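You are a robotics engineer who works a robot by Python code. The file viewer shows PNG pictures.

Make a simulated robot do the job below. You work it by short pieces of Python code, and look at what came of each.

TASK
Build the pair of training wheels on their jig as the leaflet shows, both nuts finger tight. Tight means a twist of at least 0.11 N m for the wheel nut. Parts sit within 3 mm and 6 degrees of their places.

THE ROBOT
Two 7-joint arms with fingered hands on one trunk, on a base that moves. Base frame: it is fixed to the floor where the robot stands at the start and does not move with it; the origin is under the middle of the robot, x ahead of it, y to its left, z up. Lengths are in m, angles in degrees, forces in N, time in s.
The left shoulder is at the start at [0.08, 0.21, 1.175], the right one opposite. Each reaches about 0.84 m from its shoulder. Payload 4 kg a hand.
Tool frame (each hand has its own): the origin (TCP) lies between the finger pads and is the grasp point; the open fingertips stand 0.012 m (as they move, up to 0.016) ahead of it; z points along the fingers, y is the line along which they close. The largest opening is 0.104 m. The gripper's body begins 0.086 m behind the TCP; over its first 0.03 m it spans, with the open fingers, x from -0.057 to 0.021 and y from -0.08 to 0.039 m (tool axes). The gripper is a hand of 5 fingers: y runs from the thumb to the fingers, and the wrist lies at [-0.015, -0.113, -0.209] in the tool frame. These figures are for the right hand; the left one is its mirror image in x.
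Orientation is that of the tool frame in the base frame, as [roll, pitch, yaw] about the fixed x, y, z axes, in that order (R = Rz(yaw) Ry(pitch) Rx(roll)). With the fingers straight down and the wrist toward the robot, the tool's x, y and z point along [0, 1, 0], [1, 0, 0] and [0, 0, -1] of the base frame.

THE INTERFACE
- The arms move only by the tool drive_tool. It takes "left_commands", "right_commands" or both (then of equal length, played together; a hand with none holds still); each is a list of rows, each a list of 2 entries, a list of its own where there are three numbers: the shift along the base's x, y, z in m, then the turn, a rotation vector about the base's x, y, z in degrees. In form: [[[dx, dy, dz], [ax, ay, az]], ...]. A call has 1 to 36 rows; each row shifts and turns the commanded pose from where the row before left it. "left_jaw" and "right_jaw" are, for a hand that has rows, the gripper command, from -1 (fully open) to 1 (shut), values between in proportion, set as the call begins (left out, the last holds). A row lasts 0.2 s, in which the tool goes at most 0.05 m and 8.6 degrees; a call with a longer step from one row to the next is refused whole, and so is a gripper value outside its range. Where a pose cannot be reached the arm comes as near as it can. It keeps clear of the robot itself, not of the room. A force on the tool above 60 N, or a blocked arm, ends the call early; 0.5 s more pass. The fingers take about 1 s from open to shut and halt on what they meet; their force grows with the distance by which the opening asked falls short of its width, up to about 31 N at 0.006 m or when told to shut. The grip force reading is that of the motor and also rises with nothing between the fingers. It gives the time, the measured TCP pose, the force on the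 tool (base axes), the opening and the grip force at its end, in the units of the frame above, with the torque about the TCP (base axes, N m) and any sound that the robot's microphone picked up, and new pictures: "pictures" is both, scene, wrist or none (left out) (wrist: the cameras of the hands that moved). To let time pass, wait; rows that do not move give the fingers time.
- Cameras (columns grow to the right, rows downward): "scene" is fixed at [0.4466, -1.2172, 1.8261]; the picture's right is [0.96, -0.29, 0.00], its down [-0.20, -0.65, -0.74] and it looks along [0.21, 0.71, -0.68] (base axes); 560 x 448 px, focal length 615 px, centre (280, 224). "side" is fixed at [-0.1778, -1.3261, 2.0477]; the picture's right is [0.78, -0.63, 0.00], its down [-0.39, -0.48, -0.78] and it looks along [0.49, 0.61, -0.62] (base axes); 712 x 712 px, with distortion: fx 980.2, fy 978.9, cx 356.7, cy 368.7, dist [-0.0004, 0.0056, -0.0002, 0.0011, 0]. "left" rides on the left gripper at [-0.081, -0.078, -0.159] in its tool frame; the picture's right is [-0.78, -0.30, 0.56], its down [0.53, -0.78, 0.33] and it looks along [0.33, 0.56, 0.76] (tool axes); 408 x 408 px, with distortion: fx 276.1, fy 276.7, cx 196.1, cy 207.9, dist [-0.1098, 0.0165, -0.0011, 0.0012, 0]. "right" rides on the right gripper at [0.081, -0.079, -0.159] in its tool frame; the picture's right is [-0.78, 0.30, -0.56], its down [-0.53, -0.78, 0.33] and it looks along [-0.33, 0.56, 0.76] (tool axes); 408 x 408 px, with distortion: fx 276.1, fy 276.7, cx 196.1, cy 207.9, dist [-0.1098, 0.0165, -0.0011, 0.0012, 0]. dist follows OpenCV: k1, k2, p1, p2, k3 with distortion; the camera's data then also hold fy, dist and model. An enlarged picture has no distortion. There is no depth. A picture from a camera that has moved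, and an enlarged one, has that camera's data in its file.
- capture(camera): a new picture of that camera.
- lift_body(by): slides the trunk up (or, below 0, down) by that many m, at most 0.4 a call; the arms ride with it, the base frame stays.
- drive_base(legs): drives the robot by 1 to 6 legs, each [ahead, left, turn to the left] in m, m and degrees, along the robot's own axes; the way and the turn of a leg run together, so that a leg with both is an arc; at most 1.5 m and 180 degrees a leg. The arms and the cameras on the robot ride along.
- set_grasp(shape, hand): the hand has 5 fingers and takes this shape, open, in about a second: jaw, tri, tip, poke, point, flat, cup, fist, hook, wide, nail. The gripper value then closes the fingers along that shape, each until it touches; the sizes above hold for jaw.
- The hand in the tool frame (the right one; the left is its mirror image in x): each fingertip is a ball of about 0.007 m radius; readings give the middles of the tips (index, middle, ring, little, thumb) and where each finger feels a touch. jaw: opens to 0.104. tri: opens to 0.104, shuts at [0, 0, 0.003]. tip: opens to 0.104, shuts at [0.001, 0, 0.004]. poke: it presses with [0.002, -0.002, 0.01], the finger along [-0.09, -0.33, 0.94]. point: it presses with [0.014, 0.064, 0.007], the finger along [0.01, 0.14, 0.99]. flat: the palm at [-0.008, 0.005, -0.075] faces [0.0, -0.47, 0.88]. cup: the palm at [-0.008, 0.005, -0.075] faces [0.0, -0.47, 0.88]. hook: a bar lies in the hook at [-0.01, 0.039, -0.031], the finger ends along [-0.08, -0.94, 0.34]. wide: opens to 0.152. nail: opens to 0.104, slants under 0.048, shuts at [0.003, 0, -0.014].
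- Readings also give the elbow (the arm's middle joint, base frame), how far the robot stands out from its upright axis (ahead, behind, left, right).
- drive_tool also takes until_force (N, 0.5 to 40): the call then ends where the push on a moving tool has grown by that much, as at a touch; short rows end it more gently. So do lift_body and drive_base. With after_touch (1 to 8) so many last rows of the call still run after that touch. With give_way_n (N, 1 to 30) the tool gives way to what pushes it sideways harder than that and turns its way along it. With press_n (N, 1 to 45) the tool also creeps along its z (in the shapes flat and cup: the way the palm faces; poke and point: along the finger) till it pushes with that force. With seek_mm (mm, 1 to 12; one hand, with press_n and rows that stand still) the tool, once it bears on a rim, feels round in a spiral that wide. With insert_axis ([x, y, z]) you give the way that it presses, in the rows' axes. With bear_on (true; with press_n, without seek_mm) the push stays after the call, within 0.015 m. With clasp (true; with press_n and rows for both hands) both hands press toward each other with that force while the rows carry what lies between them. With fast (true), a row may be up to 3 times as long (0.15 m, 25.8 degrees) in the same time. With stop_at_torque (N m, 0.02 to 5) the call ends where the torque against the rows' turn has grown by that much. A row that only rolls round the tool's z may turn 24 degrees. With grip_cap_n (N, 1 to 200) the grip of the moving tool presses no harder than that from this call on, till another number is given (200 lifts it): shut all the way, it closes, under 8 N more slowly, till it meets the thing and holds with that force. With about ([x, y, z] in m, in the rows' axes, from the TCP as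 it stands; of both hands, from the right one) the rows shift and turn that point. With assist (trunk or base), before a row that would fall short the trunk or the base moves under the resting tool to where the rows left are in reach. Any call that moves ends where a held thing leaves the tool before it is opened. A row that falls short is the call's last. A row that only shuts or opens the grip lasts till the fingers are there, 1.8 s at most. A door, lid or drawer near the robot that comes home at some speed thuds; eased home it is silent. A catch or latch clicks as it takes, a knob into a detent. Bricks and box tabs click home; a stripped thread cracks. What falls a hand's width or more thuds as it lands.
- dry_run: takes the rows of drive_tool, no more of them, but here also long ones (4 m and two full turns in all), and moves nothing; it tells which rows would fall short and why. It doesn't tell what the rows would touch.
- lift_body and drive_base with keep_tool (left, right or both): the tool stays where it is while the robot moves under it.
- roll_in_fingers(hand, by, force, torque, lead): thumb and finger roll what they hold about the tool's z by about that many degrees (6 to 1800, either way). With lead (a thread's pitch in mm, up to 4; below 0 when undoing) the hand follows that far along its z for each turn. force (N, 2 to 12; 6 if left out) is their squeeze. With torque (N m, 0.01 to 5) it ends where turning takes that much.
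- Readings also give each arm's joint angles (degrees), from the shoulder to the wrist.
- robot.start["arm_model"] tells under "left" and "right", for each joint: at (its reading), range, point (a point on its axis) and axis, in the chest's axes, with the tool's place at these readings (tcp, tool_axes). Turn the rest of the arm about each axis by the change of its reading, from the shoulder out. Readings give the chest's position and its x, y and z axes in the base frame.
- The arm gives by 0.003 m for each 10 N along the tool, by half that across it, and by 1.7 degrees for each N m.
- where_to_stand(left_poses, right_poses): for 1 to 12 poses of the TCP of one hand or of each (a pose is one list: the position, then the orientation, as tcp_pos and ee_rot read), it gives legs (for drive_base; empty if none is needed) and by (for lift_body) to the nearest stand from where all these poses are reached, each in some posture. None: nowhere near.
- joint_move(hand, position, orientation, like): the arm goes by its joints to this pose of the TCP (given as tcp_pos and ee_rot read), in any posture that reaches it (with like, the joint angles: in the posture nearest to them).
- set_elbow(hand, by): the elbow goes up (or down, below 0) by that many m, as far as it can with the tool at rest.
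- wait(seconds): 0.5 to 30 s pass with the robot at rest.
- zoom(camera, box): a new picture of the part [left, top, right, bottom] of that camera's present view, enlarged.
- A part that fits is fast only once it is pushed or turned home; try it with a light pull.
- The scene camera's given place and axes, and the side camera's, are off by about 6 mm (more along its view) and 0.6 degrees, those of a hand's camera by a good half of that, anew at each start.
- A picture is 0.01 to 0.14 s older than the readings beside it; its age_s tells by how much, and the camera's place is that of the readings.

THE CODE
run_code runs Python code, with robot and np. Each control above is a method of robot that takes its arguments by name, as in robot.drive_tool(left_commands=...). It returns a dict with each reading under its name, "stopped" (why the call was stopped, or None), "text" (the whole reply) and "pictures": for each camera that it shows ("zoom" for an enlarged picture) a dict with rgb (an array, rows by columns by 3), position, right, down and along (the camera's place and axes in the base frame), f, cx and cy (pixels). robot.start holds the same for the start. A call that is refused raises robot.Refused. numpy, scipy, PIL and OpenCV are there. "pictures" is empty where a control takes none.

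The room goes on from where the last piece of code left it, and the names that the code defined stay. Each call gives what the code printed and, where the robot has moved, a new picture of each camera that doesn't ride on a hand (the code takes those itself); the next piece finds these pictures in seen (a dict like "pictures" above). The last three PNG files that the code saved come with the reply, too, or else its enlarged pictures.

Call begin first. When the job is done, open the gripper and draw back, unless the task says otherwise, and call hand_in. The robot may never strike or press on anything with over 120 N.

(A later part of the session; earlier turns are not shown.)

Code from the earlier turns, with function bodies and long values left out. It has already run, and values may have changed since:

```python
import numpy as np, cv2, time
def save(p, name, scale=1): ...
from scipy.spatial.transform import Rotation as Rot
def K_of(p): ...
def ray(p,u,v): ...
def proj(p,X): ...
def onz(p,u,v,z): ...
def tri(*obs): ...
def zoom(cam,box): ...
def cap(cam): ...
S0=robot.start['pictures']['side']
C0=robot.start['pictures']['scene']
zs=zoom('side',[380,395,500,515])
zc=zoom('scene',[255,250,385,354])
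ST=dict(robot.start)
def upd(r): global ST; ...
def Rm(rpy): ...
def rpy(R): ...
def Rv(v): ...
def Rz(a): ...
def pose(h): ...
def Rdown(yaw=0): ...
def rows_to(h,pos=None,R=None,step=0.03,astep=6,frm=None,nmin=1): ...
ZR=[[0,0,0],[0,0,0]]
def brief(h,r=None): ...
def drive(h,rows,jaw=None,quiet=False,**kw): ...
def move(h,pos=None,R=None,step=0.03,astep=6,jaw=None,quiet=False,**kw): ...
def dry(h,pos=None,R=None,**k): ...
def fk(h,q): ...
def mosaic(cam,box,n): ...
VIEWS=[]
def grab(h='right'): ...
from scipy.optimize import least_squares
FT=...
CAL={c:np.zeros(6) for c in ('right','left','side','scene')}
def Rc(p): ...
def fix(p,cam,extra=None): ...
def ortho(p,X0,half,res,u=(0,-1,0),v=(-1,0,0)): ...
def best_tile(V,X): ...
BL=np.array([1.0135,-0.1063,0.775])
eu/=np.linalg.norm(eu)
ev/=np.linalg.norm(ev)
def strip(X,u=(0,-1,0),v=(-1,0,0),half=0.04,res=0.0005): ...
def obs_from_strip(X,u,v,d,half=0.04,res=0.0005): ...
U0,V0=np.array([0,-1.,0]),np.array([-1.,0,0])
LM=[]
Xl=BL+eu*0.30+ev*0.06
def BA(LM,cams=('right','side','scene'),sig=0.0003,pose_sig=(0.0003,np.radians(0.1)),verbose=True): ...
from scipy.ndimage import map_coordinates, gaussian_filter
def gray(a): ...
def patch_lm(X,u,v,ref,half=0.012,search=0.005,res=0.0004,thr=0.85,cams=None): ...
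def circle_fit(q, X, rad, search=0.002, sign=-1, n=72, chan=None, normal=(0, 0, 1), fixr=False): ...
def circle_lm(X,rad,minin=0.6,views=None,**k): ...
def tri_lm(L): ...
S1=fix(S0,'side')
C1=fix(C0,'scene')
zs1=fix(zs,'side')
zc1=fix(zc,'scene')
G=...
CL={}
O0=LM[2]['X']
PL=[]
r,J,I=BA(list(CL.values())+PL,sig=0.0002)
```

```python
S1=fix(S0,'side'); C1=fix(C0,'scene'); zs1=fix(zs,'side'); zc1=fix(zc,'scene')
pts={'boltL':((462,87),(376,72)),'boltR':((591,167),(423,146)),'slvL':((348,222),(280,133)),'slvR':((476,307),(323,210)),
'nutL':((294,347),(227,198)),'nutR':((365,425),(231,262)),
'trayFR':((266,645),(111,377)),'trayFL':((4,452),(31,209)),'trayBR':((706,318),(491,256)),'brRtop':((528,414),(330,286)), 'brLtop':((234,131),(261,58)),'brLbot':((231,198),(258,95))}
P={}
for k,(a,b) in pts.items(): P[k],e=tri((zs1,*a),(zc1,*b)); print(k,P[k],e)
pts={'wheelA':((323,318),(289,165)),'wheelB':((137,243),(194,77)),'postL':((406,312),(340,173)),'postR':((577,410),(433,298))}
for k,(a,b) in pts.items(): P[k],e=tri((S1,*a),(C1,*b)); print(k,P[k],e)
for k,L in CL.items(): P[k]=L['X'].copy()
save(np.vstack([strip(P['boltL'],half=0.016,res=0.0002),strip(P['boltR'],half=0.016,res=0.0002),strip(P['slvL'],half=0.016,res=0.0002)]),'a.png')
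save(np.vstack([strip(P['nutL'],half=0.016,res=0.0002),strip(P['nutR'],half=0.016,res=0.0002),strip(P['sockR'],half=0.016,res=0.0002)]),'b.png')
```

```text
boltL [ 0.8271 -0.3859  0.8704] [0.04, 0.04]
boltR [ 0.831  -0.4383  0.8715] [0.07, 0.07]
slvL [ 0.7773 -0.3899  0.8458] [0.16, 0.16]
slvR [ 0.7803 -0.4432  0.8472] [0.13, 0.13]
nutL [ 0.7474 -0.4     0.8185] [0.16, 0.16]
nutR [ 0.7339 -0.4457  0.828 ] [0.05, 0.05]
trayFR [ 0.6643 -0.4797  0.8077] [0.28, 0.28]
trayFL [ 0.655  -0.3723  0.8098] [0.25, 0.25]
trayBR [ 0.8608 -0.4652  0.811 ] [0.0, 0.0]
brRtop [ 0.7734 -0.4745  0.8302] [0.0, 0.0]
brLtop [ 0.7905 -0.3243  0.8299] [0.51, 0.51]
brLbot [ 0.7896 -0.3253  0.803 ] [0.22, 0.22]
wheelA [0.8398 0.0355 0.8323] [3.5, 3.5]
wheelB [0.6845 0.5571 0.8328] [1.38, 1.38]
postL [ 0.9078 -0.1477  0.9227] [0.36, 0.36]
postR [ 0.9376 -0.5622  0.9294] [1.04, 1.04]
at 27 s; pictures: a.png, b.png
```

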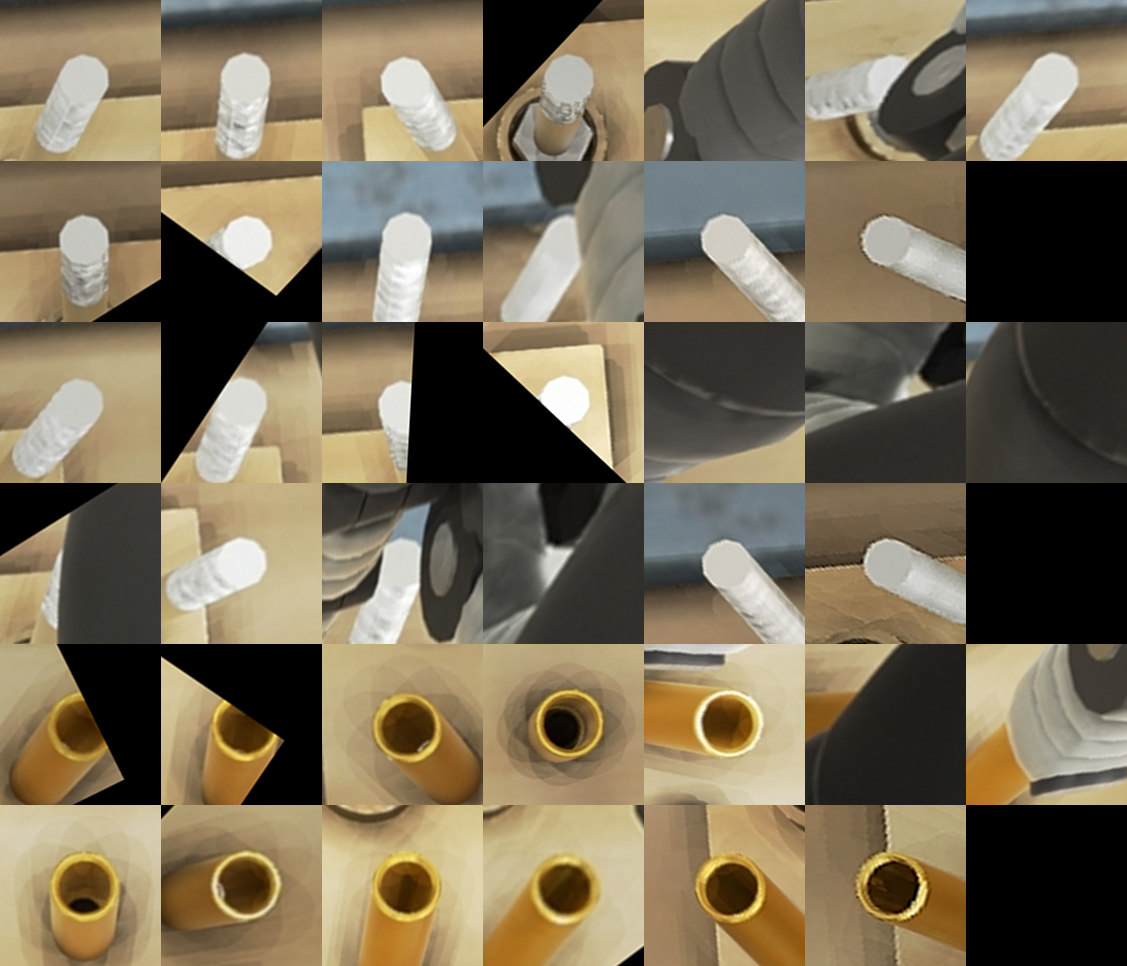

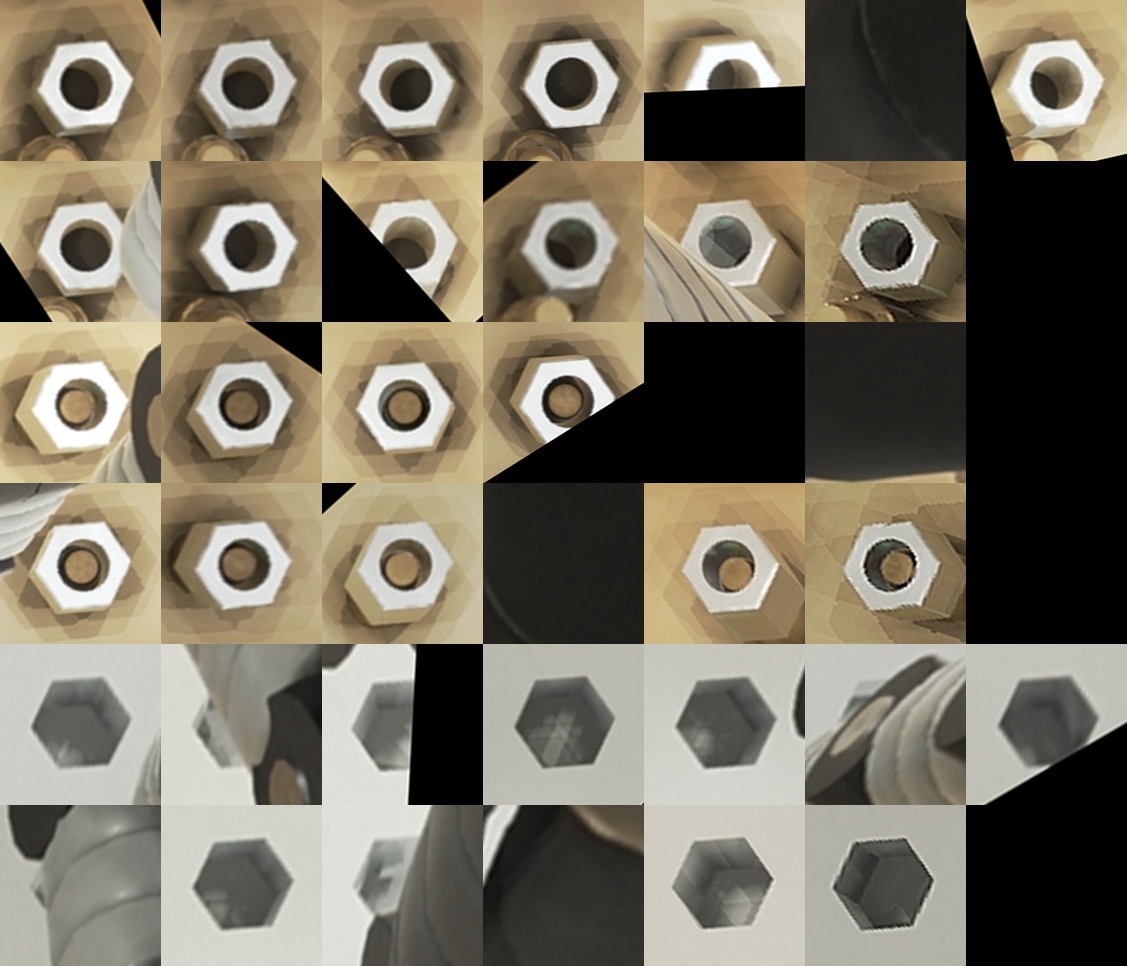

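```python
for k,rad,sg,mi in [('boltL',0.005,-1,0.5),('boltR',0.005,-1,0.5),('slvL',0.0053,1,0.5),('slvR',0.0053,1,0.5),('nutL',0.0053,1,0.6),('nutR',0.0053,1,0.6)]:
    L=circle_lm(P[k],rad,minin=mi,search=0.0015,sign=sg); X,e=tri_lm(L); print(k,X,e,L['r']*1000); P[k]=X
hL=P['boltL'].copy(); hL[2]=0.8165; hR=P['boltR'].copy(); hR[2]=0.8165
save(np.vstack([strip(hL,half=0.016,res=0.0002),strip(hR,half=0.016,res=0.0002),strip(P['sockL'],half=0.016,res=0.0002)]),'a.png')
pl=np.array([0.9069,-0.149,0.917]); pr=np.array([0.9405,-0.561,0.917])
save(np.vstack([strip(pl,half=0.02,res=0.00025),strip(pr,half=0.02,res=0.00025)]),'b.png')
```

```text
boltL [ 0.8269 -0.3868  0.8711] [0.26, 0.11, 0.51, 0.31, 0.02, 0.19, 0.14, 0.06, 0.19, 0.05, 0.06] [4.8626 5.0941 4.9055 4.9185 4.9975 4.9377 4.8828 4.9255 4.9183 4.9601 4.9755]
boltR [ 0.8311 -0.4385  0.8708] [0.18, 0.67, 0.42, 0.15, 0.15, 0.07] [4.7882 5.1847 4.8479 4.9745 4.9327 5.0029]
slvL [ 0.7772 -0.3909  0.8452] [0.45, 0.33, 0.61, 0.79, 0.55, 0.23, 0.27, 0.04, 0.32, 0.18, 0.15] [5.3369 5.7533 5.3741 5.4559 5.8067 5.3758 5.6516 5.2542 5.1531 5.2476 5.2697]
slvR [ 0.7811 -0.4427  0.8456] [0.29, 0.26, 0.43, 0.33, 0.29, 0.19, 0.2, 0.28, 0.16, 0.24] [5.2255 5.1381 5.2129 5.491  5.2382 5.2025 5.3817 5.0995 5.1886 5.2339]
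nutL [ 0.7465 -0.4011  0.8195] [0.24, 0.08, 0.29, 0.42, 0.12, 0.08, 0.05, 0.18, 0.11, 0.1, 0.07] [5.2164 5.2343 5.2183 5.253  5.17   5.2256 5.1804 5.2592 5.1802 5.2588 5.2559]
nutR [ 0.7337 -0.4464  0.8276] [0.31, 0.08, 0.42, 0.53, 0.08, 0.09, 0.17, 0.11, 0.04] [5.1864 5.1943 5.1901 5.209  5.2007 5.1676 5.2065 5.278  5.2583]
at 27 s; pictures: a.png, b.png
```

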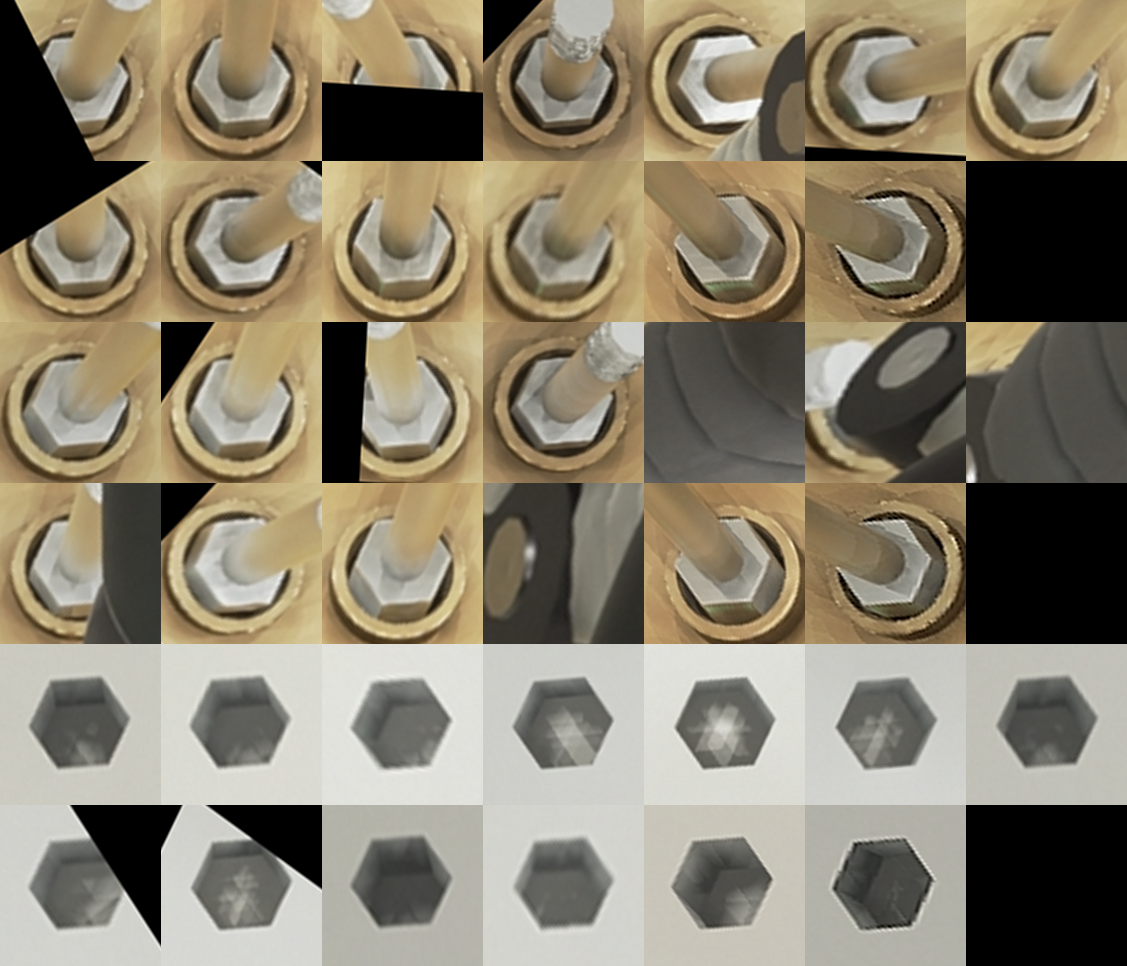

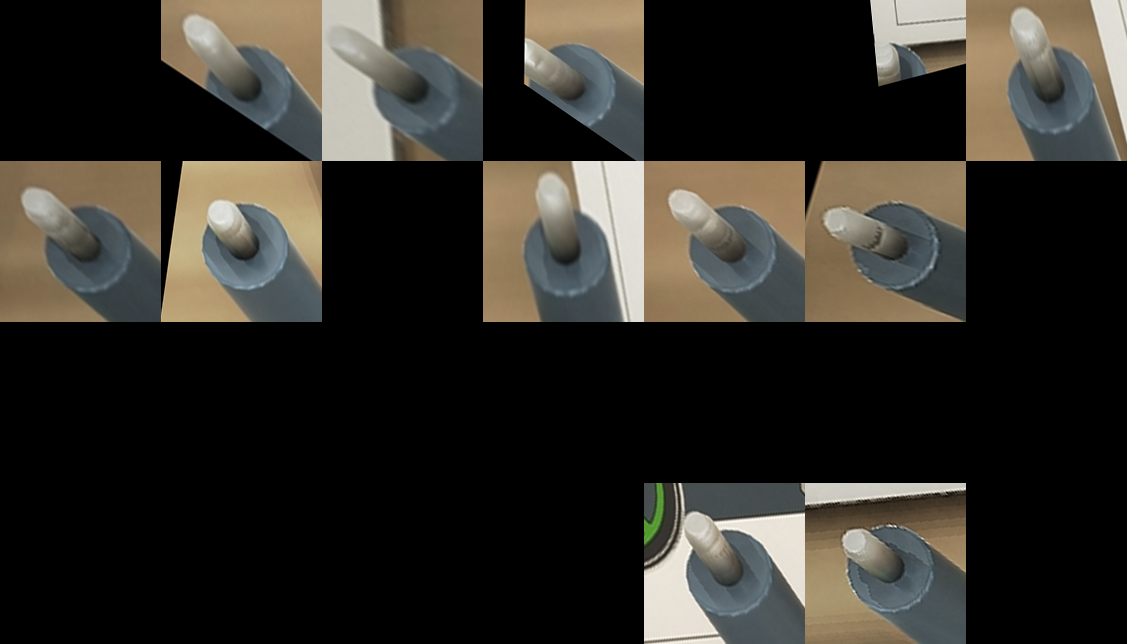

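```python
def jawv(w,full=0.104): return float(np.clip(1-2*w/full,-1,1))
def look(cam,X,size=0.08):
    # calibrated enlargement round the point X, about size m wide
    base={'side':S1,'scene':C1}.get(cam)
    if base is None: base=handcam(cam)
    u,v=proj(base,X); d=(np.array(X)-base['position'])@base['along']
    H,W={'side':(712,712),'scene':(448,560)}.get(cam,(408,408))
    w=max(size*base['f']/d,W/12); hh=w*H/W; w=min(w,W); hh=min(hh,H)
    l=np.clip(u-w/2,0,W-w); t=np.clip(v-hh/2,0,H-hh)
    return fix(zoom(cam,[l,t,l+w,t+hh]),cam)
HC={}
def handcam(h):
    if h not in HC:
        p=cap(h); p0,R0=pose(h); HC[h]=(R0.T@(p['position']-p0),R0.T@Rc(p),{k:p[k] for k in('f','fy','cx','cy','dist')})
    t,R,k=HC[h]; p0,R0=pose(h); R=R0@R
    return fix(dict(position=p0+R0@t,right=R[:,0],down=R[:,1],along=R[:,2],**k),h)
def tile(ims,H=448,cols=3):
    out=[]
    for a in ims:
        a=a['rgb'] if isinstance(a,dict) else a
        h_,w_=a.shape[:2]
        if w_>h_: a=a[:,(w_-h_)//2:(w_-h_)//2+h_]
        out.append(cv2.resize(a,(H,H),interpolation=cv2.INTER_AREA if a.shape[0]>H else cv2.INTER_CUBIC))
    while len(out)%cols: out.append(np.zeros((H,H,3),np.uint8))
    return np.vstack([np.hstack(out[i:i+cols]) for i in range(0,len(out),cols)])
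move('right',[0.78,-0.40,0.97],Rdown(4.7))
ims=[]
for sh in('tri','nail','tip'):
    upd(robot.set_grasp(shape=sh,hand='right'))
    for w in (0.03,0.012):
        r=drive('right',[ZR]*4,jaw=jawv(w),quiet=True); print(sh,w,r['right_opening'],r['right_fingertips'])
    X=pose('right')[0]+[0,0,0.015]
    ims+=[look(c,X,0.09) for c in('right','scene','side')]
save(tile(ims,400),'a.png')
```

```text
[right] t=29.1 pos=[ 0.7816 -0.4027  0.9693] rot=[-179.7, 0.2, 95.0] F=[-1.1, 0.2, -0.5] M=[0.0, 0.01, 0.01] open=0.1043 grip=0.0 stopped=None
tri 0.03 0.0287 [[0.0081, 0.0221, 0.0035], [-0.0093, 0.0221, 0.003], [-0.0252, -0.0073, -0.056], [-0.0359, -0.008, -0.0616], [0.0003, -0.0222, 0.0031]]
tri 0.012 0.0105 [[0.009, 0.0135, 0.004], [-0.0091, 0.0132, 0.0037], [-0.0252, -0.0073, -0.056], [-0.0359, -0.008, -0.0616], [0.0002, -0.0123, 0.0027]]
nail 0.03 0.0304 [[0.0009, 0.0225, -0.0142], [-0.0094, -0.0025, -0.0478], [-0.0249, -0.0068, -0.0547], [-0.0371, -0.0085, -0.0618], [0.0015, -0.0231, -0.0157]]
nail 0.012 0.0115 [[0.0031, 0.0122, -0.0141], [-0.0087, -0.0042, -0.0469], [-0.0249, -0.0068, -0.0547], [-0.0363, -0.0082, -0.0627], [0.0029, -0.0138, -0.015]]
tip 0.03 0.0276 [[-0.0002, 0.0221, 0.0048], [-0.0087, -0.0042, -0.0469], [-0.0249, -0.0068, -0.0547], [-0.0363, -0.0082, -0.0627], [-0.0007, -0.0229, 0.0033]]
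tip 0.012 0.011 [[0.0013, 0.0112, 0.0028], [-0.0087, -0.0042, -0.0469], [-0.0249, -0.0068, -0.0547], [-0.0363, -0.0082, -0.0627], [0.0002, -0.0136, 0.0029]]
at 43 s; pictures: scene, side, a.png
```

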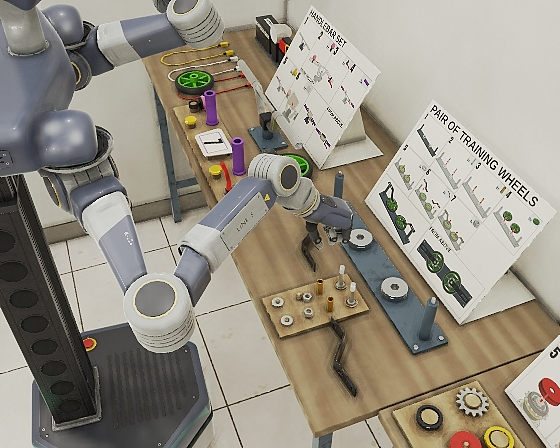

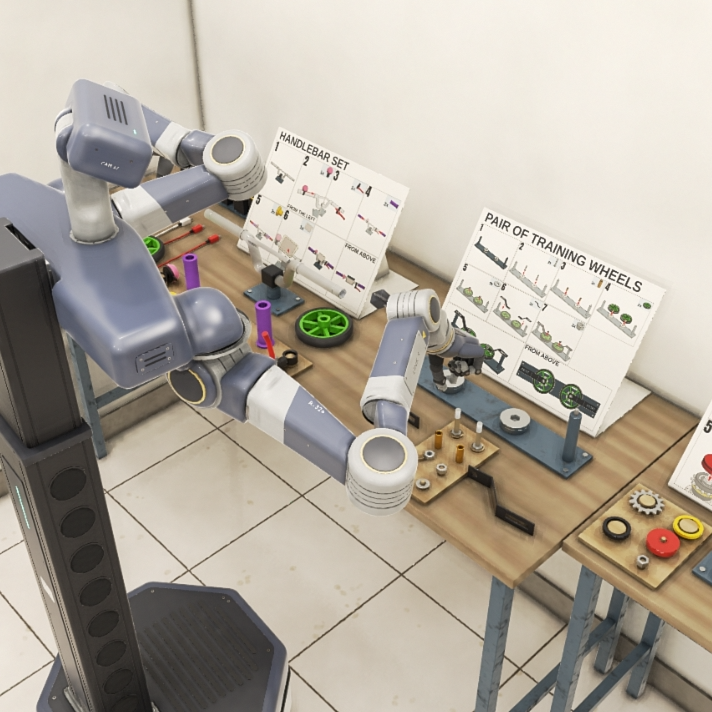

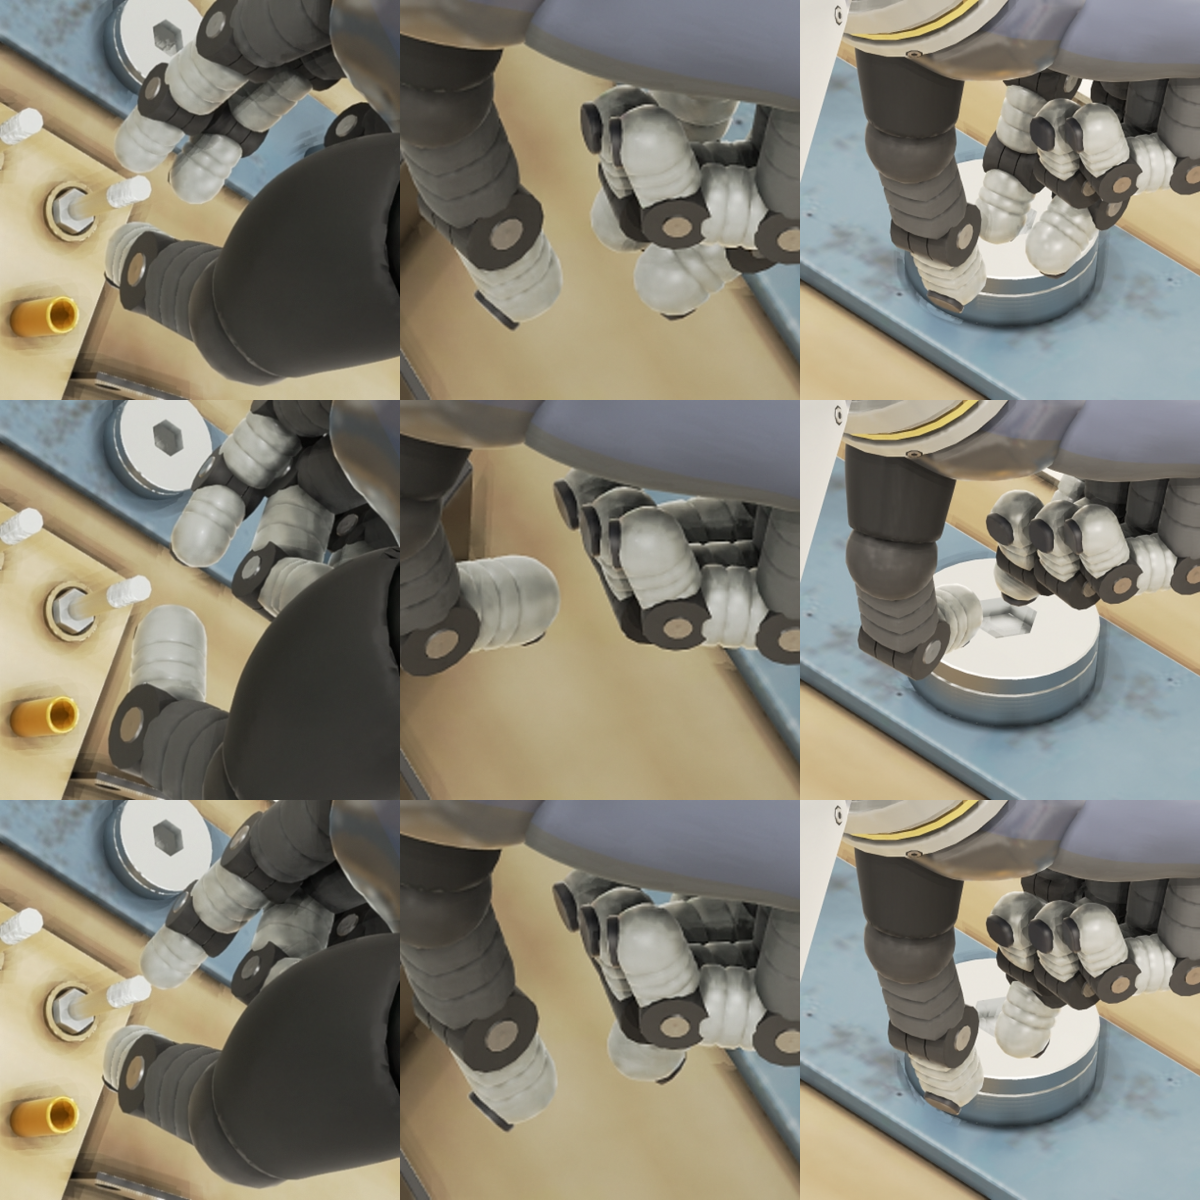

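```python
YAW=4.7; RJ=Rdown(YAW)
def goto(h,pos,R=None,tol=0.0006,atol=0.35,n=4,**kw):
    r=move(h,pos,R,quiet=True,**kw)
    for _ in range(n):
        if r['stopped']: break
        p0,R0=pose(h); e=np.array(pos)-p0; a=0 if R is None else np.linalg.norm(Rot.from_matrix(R@R0.T).as_rotvec(degrees=True))
        if np.abs(e).max()<tol and a<atol: break
        rows=rows_to(h,pos,R); rows=[[[0.8*x for x in d],[0.8*x for x in t]] for d,t in rows]
        r=drive(h,rows+[ZR],quiet=True)
    brief(h); return r
def tips(h):
    p0,R0=pose(h); return p0+np.array(ST[h+'_fingertips'])@R0.T
def three(X,size=0.07,h='right',name='a.png',H=448):
    ims=[look(c,X,size) for c in(h,'scene','side')]; save(tile(ims,H),name); return ims
upd(robot.set_grasp(shape='tri',hand='right'))
drive('right',[ZR]*4,jaw=jawv(0.032),quiet=True)
g=P['boltL']-RJ@np.array([0,0.0015,0]); 
goto('right',[g[0],g[1],0.90],RJ)
goto('right',[g[0],g[1],0.862],RJ,step=0.01)
print(tips('right')-P['boltL'])
ims=three(P['boltL']-[0,0,0.015],0.08)
```

```text
[right] t=50.0 pos=[ 0.8244 -0.3867  0.9   ] rot=[-179.8, 0.3, 94.7] F=[-0.2, -0.2, 0.2] M=[0.04, -0.01, 0.02] open=0.029 grip=0.0 stopped=None
[right] t=53.4 pos=[ 0.8241 -0.3863  0.8605] rot=[179.9, 0.3, 94.3] F=[0.6, -0.9, 0.1] M=[-0.01, 0.03, 0.01] open=0.029 grip=0.0 stopped=None
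[[ 0.0202  0.0117 -0.0142]
 [ 0.0207 -0.0071 -0.0143]
 [-0.008  -0.0261  0.0455]
 [-0.0084 -0.036   0.0523]
 [-0.0256 -0.0013 -0.0122]]
at 53 s; pictures: scene, side, a.png
```

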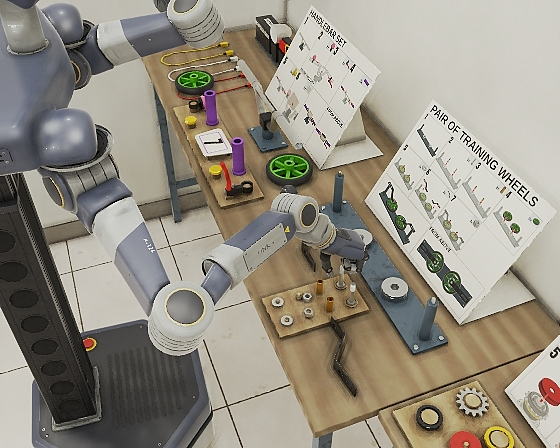

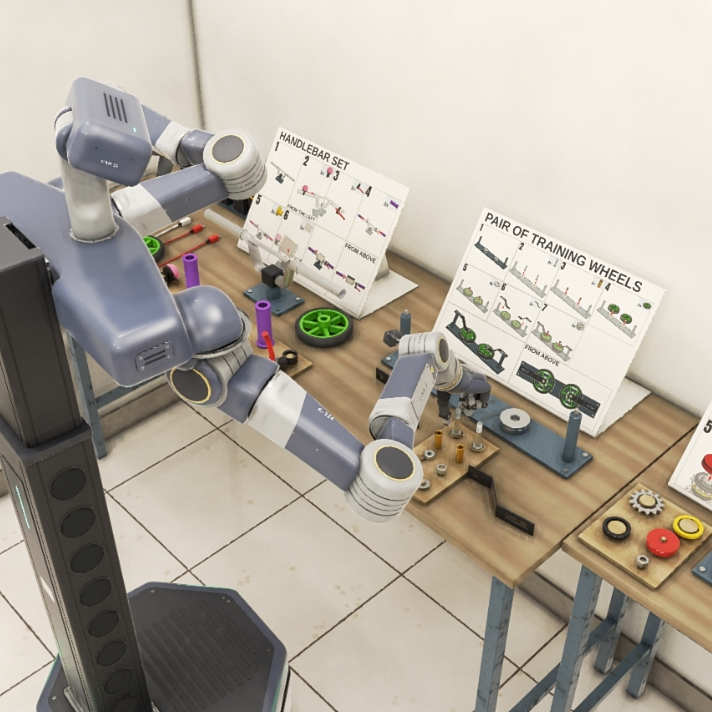

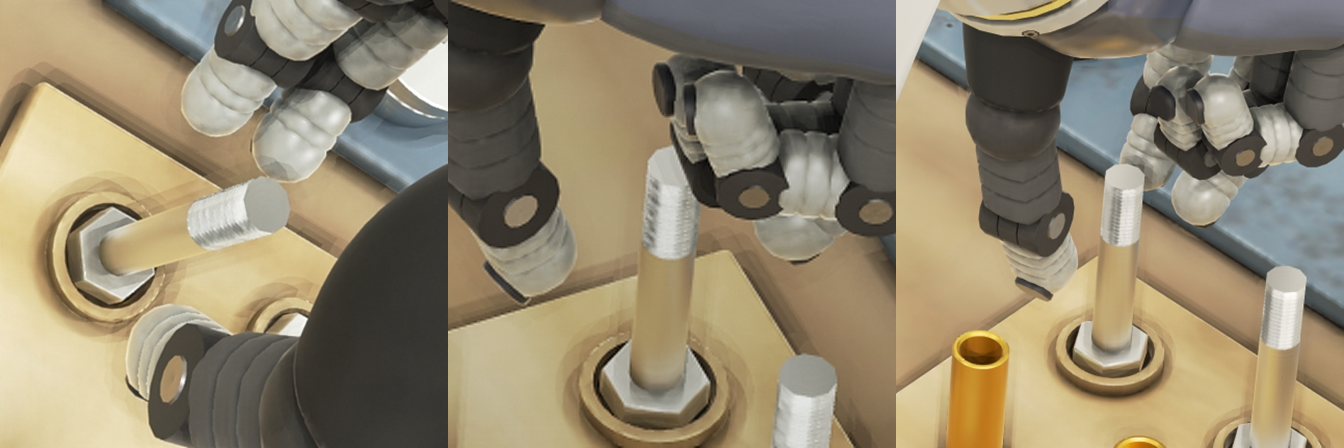

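```python
def stp(h,d,a=(0,0,0),n=1,hold=1,**kw):
    p0,R0=pose(h); r=drive(h,[[list(np.array(d,float)/n),list(np.array(a,float)/n)]]*n+[ZR]*hold,quiet=True,**kw); p1,R1=pose(h)
    print('cmd',np.array(d)*1000,'got',(p1-p0)*1000,'rot',Rot.from_matrix(R1@R0.T).as_rotvec(degrees=True).round(2),'pos',p1,'F',r[h+'_ft_force'],'t',r['t']); return r
for d in [(0,0,0),(0,0,0),(0,0,0),(0.001,0,0),(0.001,0,0),(0,0,0),(0,0,0.002),(0,0,0),(-0.001,0,0),(0,0.001,0),(0,-0.001,0),(0,0,0)]:
    stp('right',d)
```

```text
cmd [0 0 0] got [0.1 0.  0. ] rot [0. 0. 0.] pos [ 0.8242 -0.3863  0.8605] F [0.1, -0.4, 0.9] t 53.9
cmd [0 0 0] got [0.  0.  0.1] rot [0. 0. 0.] pos [ 0.8242 -0.3863  0.8606] F [-0.5, -0.7, -0.3] t 54.4
cmd [0 0 0] got [0. 0. 0.] rot [0. 0. 0.] pos [ 0.8242 -0.3863  0.8606] F [-0.6, -0.5, -0.2] t 54.9
cmd [1. 0. 0.] got [ 0.9 -1.4  0.1] rot [0. 0. 0.] pos [ 0.8251 -0.3877  0.8607] F [-0.1, 0.3, -0.6] t 55.4
cmd [1. 0. 0.] got [2.8 1.2 0.1] rot [0. 0. 0.] pos [ 0.8279 -0.3865  0.8608] F [-0.4, -0.8, 0.7] t 56.0
cmd [0 0 0] got [0.  0.  0.1] rot [ 0.01 -0.1   0.  ] pos [ 0.8279 -0.3865  0.8609] F [-1.1, 0.0, -0.9] t 56.5
cmd [0. 0. 2.] got [-1.4 -0.9  1.7] rot [0. 0. 0.] pos [ 0.8265 -0.3874  0.8626] F [0.0, -0.1, -0.6] t 57.1
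cmd [0 0 0] got [0. 0. 0.] rot [0. 0. 0.] pos [ 0.8265 -0.3874  0.8626] F [-0.1, -0.9, 0.5] t 57.6
cmd [-1.  0.  0.] got [-1.7  1.1 -1.2] rot [0. 0. 0.] pos [ 0.8248 -0.3863  0.8614] F [-0.6, 0.0, -0.1] t 58.3
cmd [0. 1. 0.] got [1.1 0.3 0.4] rot [-0.01  0.1  -0.  ] pos [ 0.8259 -0.386   0.8618] F [0.1, 0.4, 0.0] t 58.8
cmd [ 0. -1.  0.] got [0. 0. 0.] rot [0. 0. 0.] pos [ 0.8259 -0.386   0.8618] F [0.0, -0.1, -0.7] t 59.3
cmd [0 0 0] got [ 0.   0.1 -0.1] rot [0. 0. 0.] pos [ 0.8259 -0.3859  0.8617] F [-0.4, -0.1, 0.9] t 59.8
at 60 s; pictures: scene, side
```

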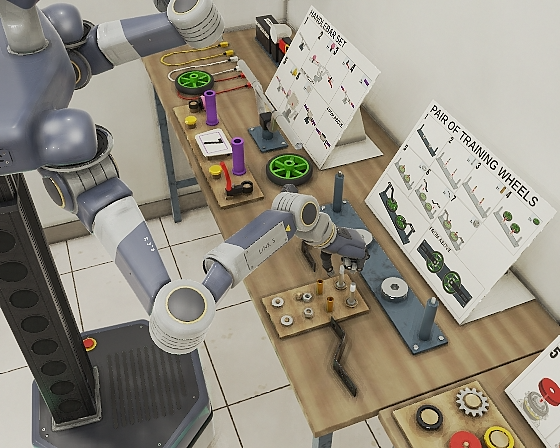

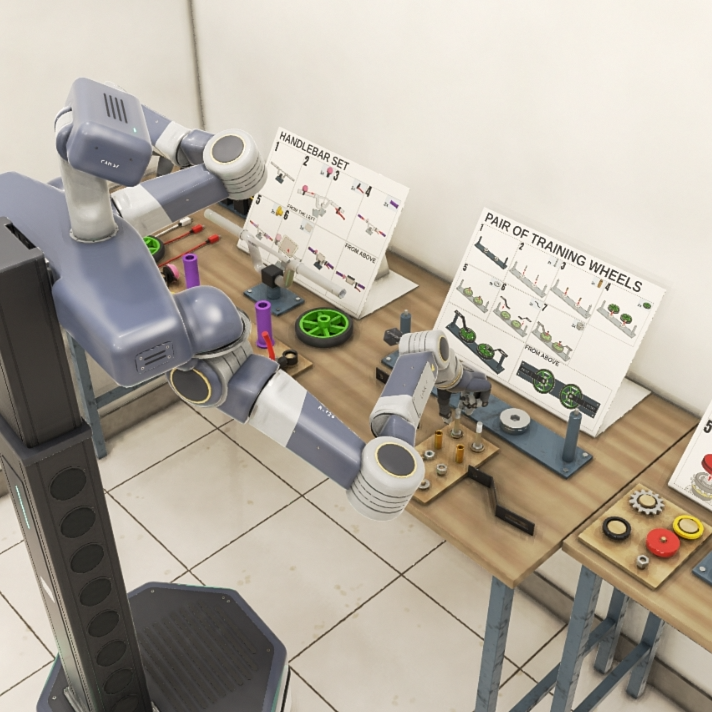

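```python
def shift_px(A,B,box):
    l,t,r_,b=box; T=gray(A)[t:b,l:r_]; m=25
    I_=gray(B)[max(t-m,0):b+m,max(l-m,0):r_+m]; c=cv2.matchTemplate(I_,T,cv2.TM_CCOEFF_NORMED); _,mx,_,(a,bb)=cv2.minMaxLoc(c)
    a=int(np.clip(a,1,c.shape[1]-2)); bb=int(np.clip(bb,1,c.shape[0]-2))
    da=0.5*(c[bb,a-1]-c[bb,a+1])/(c[bb,a-1]-2*mx+c[bb,a+1]); db=0.5*(c[bb-1,a]-c[bb+1,a])/(c[bb-1,a]-2*mx+c[bb+1,a])
    return np.array([a+da+max(l-m,0)-l,bb+db+max(t-m,0)-t]),mx
Xh=pose('right')[0]+RJ@np.array([-0.036,0.01,-0.055])
def bx(base,X,W,H,w):
    u,v=proj(base,X); return [round(u-w/2),round(v-w*H/W/2),round(u-w/2)+w,round(v-w*H/W/2)+round(w*H/W)]
boxes={'side':bx(S1,Xh,712,712,118),'scene':bx(C1,Xh,560,448,95),'right':bx(handcam('right'),P['boltL']-[0,0,0.05],408,408,80)}
def snap(): return {c:fix(zoom(c,b),c) for c,b in boxes.items()}
A=snap(); cum=np.zeros(3); p00=pose('right')[0]
def true_shift(A,B):
    M=[];y=[]
    for c in A:
        X=Xh if c!='right' else P['boltL']-[0,0,0.055]
        u,v=proj(A[c],X).round().astype(int); hw=35 if c!='right' else 60
        d,mx=shift_px(A[c]['rgb'],B[c]['rgb'],(u-hw,v-hw,u+hw,v+hw))
        Jm=np.array([(proj(A[c],X+e*1e-3)-proj(A[c],X))/1e-3 for e in np.eye(3)]).T*(-1 if c=='right' else 1)
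        s=np.linalg.norm(Jm[0]); M.append(Jm/s); y.append(d/s)
    M=np.vstack(M); y=np.concatenate(y); x=np.linalg.lstsq(M,y,rcond=None)[0]; return x,np.abs(M@x-y).max()
for d in [(0.0005,0,0),(0.0005,0,0),(-0.0005,0,0),(-0.0005,0,0),(0,0.0005,0),(0,0.0005,0),(0,-0.001,0),(0,0,0.001),(0,0,-0.001)]:
    drive('right',[[list(d),[0,0,0]],ZR,ZR],quiet=True); cum+=d
    x,e=true_shift(A,snap()); print('cum cmd',cum*1000,'true',(x*1000).round(2),'res',round(e*1000,2),'read',(pose('right')[0]-p00)*1000)
save(tile(list(A.values()),300),'a.png')
```

```text
cum cmd [0.5 0.  0. ] true [-0.   -0.02  0.01] res 0.0 read [0. 0. 0.]
cum cmd [1. 0. 0.] true [ 1.08 -0.52  0.21] res 0.01 read [ 0.7 -0.9  1. ]
cum cmd [0.5 0.  0. ] true [ 0.97 -0.56  0.25] res 0.04 read [ 0.6 -1.   1. ]
cum cmd [0. 0. 0.] true [-0.02 -0.49  0.39] res 0.01 read [-1.1 -0.6  0.9]
cum cmd [0.  0.5 0. ] true [0.33 0.25 0.55] res 0.01 read [-0.1 -0.4  1.6]
cum cmd [0. 1. 0.] true [0.31 0.24 0.55] res 0.01 read [-0.1 -0.4  1.6]
cum cmd [0. 0. 0.] true [ 0.02 -0.91  0.77] res 0.04 read [-0.2 -1.2  2.4]
cum cmd [0. 0. 1.] true [ 0.02 -0.94  0.76] res 0.04 read [-0.2 -1.3  2.4]
cum cmd [0. 0. 0.] true [ 0.03 -0.92  0.74] res 0.04 read [-0.2 -1.2  2.4]
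at 66 s; pictures: scene, side, a.png
```

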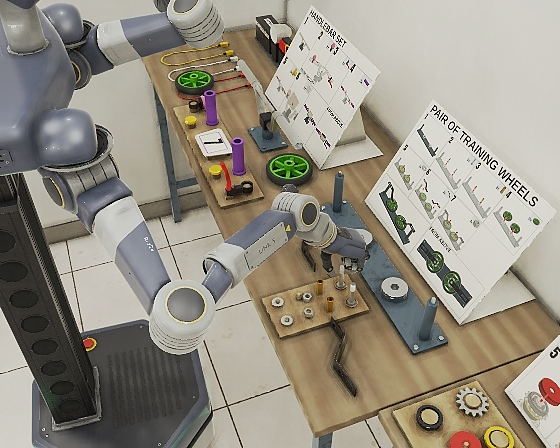

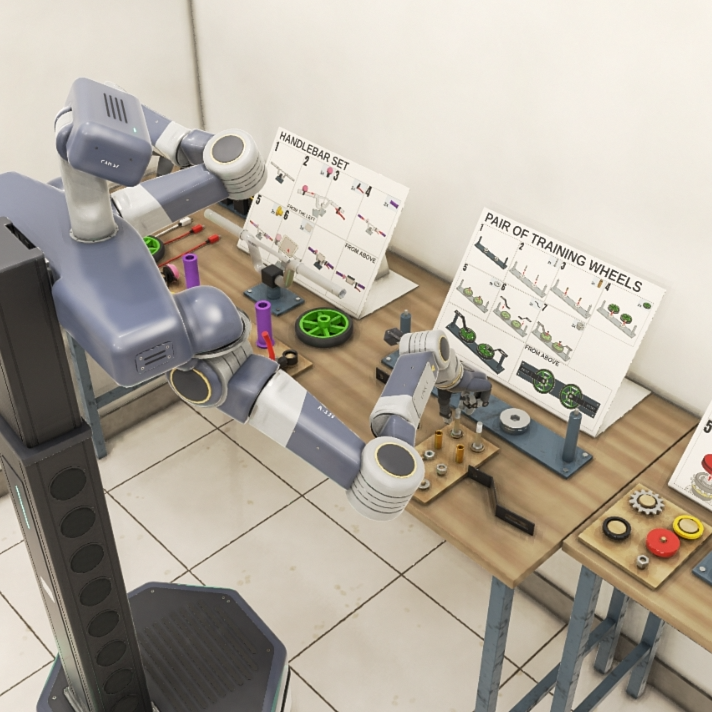

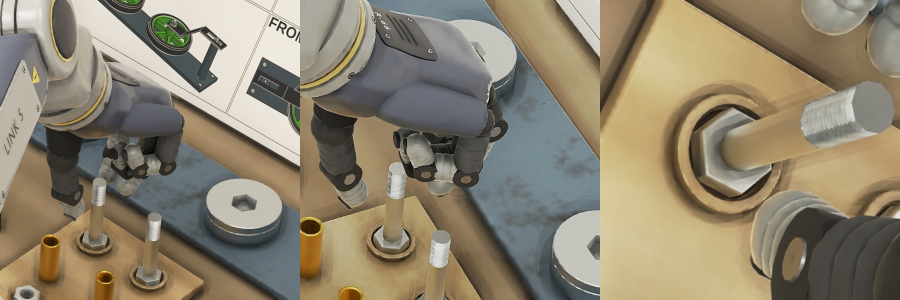

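```python
CMD={h:pose(h) for h in('left','right')}
def drive(h,rows,jaw=None,quiet=False,**kw):
    a={h+'_commands':rows}
    if jaw is not None: a[h+'_jaw']=float(jaw)
    r=upd(robot.drive_tool(**a,**kw))
    p,R=CMD[h]; p=p.copy()
    for d,t in rows: p=p+np.array(d,float); R=Rv(t)@R
    pm,Rmm=pose(h); e=pm-p; ea=Rot.from_matrix(Rmm@R.T).as_rotvec(degrees=True)
    special=r['stopped'] or any(k in kw for k in('until_force','press_n','give_way_n','about','stop_at_torque','seek_mm'))
    moved=sum(np.linalg.norm(d)*1000+np.linalg.norm(t) for d,t in rows)>1.5
    k=1.0 if (special or np.linalg.norm(e)>0.004 or np.linalg.norm(ea)>2) else (0.3 if moved else 0.0)
    CMD[h]=(p+k*e,Rv(k*ea)@R)
    if not quiet or r['stopped']: brief(h,r)
    return r
def sync(h=None):
    for k in([h] if h else('left','right')): CMD[k]=pose(k)
def move(h,pos=None,R=None,step=0.03,astep=6,jaw=None,quiet=False,hold=1,**kw):
    rows=rows_to(h,pos,R,step,astep,frm=CMD[h])+[ZR]*hold
    while rows:
        r=drive(h,rows[:36],jaw=jaw,quiet=quiet,**kw); rows=rows[36:]
        if r['stopped']: break
    return r
def rel(h,d,a=(0,0,0),step=0.01,**kw):
    p,R=CMD[h]; return move(h,p+np.array(d,float),Rv(a)@R,step=step,**kw)
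CMD['right']=(np.array([0.8257,-0.3868,0.8628]),pose('right')[1])
r=drive('right',[ZR]*6,jaw=1,grip_cap_n=8); print(r['text'])
ims=three(P['boltL']-[0,0,0.025],0.08)
```

```text
[right] t=68.7 pos=[ 0.8258 -0.3871  0.8639] rot=[179.8, 0.3, 94.3] F=[0.2, 0.9, 0.3] M=[-0.02, 0.0, 0.02] open=0.0011 grip=7.8 stopped=None
t: 68.7
left_tcp_pos: [0.6614, 0.258, 1.0994]
left_ee_rot: [179.7, 0.1, 89.6]
left_ft_force: [0.3, -0.2, -0.4]
left_mean force: [0.05, -0.02, 0.2]
left_moment: [-0.01, -0.01, 0.0]
left_opening: 0.1036
left_finger_force: 0.1
left_shape: jaw
left_fingertips: [[-0.0068, 0.0581, 0.0031], [0.0107, 0.0581, 0.0038], [0.0277, 0.0601, 0.0001], [0.0431, 0.057, -0.0188], [-0.0004, -0.06, 0.002]]
left_joint angles: [-17.2, 111.7, 71.1, 113.8, -80.0, -103.2, -95.2]
left_elbow: [0.6232, -0.0137, 1.2855]
right_tcp_pos: [0.8258, -0.3871, 0.8639]
right_ee_rot: [179.8, 0.3, 94.3]
right_ft_force: [0.2, 0.9, 0.3]
right_mean force: [0.1, -0.05, 0.01]
right_moment: [-0.02, 0.0, 0.02]
right_opening: 0.0011
right_finger_force: 7.8
right_shape: tri
right_fingertips: [[0.0082, 0.0037, 0.0035], [-0.0093, 0.0063, 0.0042], [-0.0254, -0.0066, -0.0648], [-0.0363, -0.0064, -0.0696], [0.0007, -0.0094, 0.0029]]
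right_touch: [[0.0035, 0.003, 0.0041], [-0.0066, 0.0041, 0.0038], -, -, [-0.0001, -0.0028, 0.0028]]
right_joint angles: [61.9, 69.6, -92.9, 95.0, 48.7, -57.4, 35.4]
right_elbow: [0.4697, -0.5916, 1.0695]
right joints allow a turn about the tool's z of: [160.0, -170.0]
trunk travel left (down, up): [-0.55, 0.29]
robot x, y, heading: [0.2796, -0.1213, -0.3]
stands out: [0.599, 0.27, 0.444, 0.541]
chest position: [0.2812, -0.1223, 1.1759]
chest axes: [[1.0, -0.0053, -0.0026], [0.0053, 1.0, 0.0006], [0.0026, -0.0006, 1.0]]
at 69 s; pictures: scene, side, a.png
```

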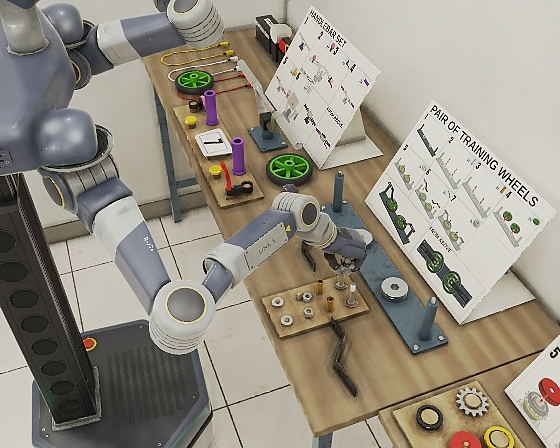

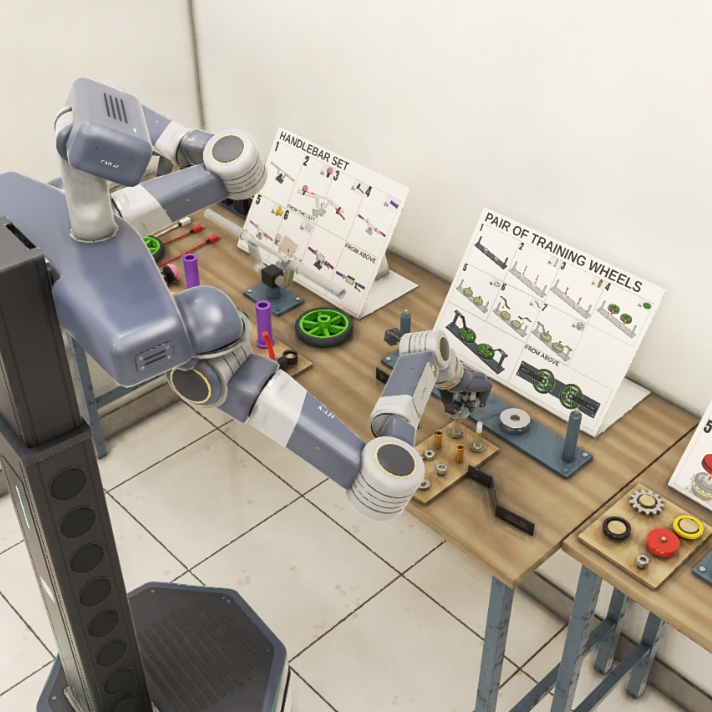

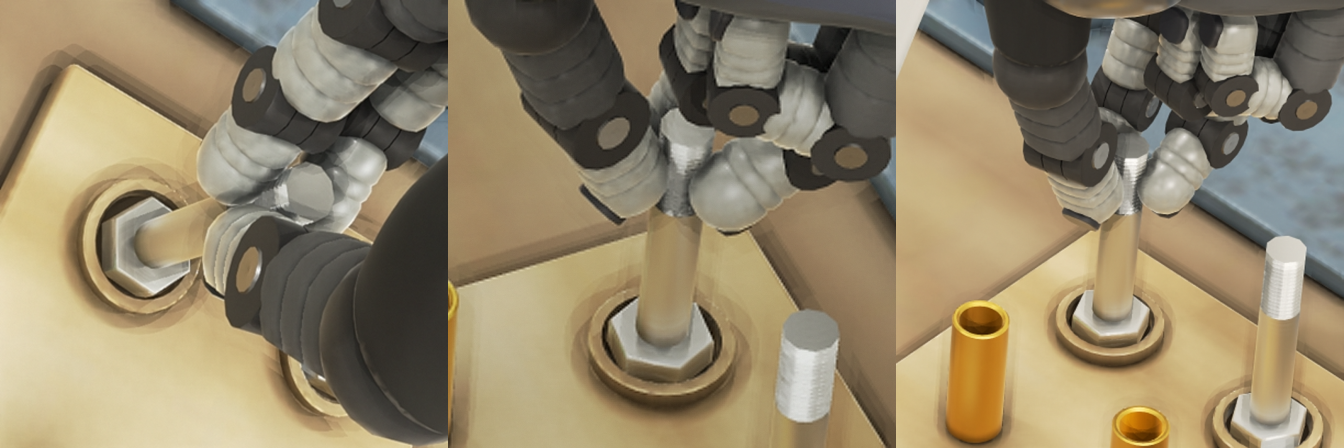

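```python
off=P['boltL']-CMD['right'][0]; print(off)
rel('right',[0,0,0.02],step=0.005); rel('right',[0,0,0.05],step=0.02)
tgt=P['sockL']+np.array([0,0,0.061+0.005])-off
move('right',[tgt[0],tgt[1],CMD['right'][0][2]],RJ); move('right',tgt,RJ,step=0.01,hold=2)
print(ST['right_fingertips'],ST.get('right_touch'))
ims=three(P['sockL']+[0,0,0.025],0.085)
```

```text
[0.0012 0.     0.0083]
[right] t=70.2 pos=[ 0.8261 -0.3866  0.8845] rot=[179.8, 0.3, 94.3] F=[0.5, 0.6, -1.3] M=[-0.03, 0.02, -0.04] open=0.0019 grip=8.1 stopped=None
[right] t=71.3 pos=[ 0.8249 -0.3869  0.9321] rot=[179.9, 0.3, 94.3] F=[-0.1, -0.3, -1.5] M=[0.04, 0.02, -0.01] open=0.0002 grip=5.7 stopped=None
[right] t=73.0 pos=[ 0.9153 -0.2732  0.9328] rot=[-179.9, -0.3, 94.8] F=[0.2, -0.5, -1.2] M=[-0.04, -0.01, 0.02] open=0.0002 grip=6.0 stopped=None
[right] t=74.5 pos=[ 0.9165 -0.2734  0.8864] rot=[-179.9, -0.2, 94.8] F=[0.5, 0.4, -0.1] M=[-0.02, 0.0, -0.01] open=0.0002 grip=6.1 stopped=None
[[0.0091, 0.0034, 0.0042], [-0.009, 0.0069, 0.0048], [-0.0247, -0.0042, -0.0655], [-0.0366, -0.0064, -0.0693], [0.0016, -0.008, 0.0023]] [[0.0044, 0.0032, 0.0044], [-0.0044, 0.0048, 0.0047], None, None, [0.0012, -0.0021, 0.0036]]
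at 75 s; pictures: scene, side, a.png
```

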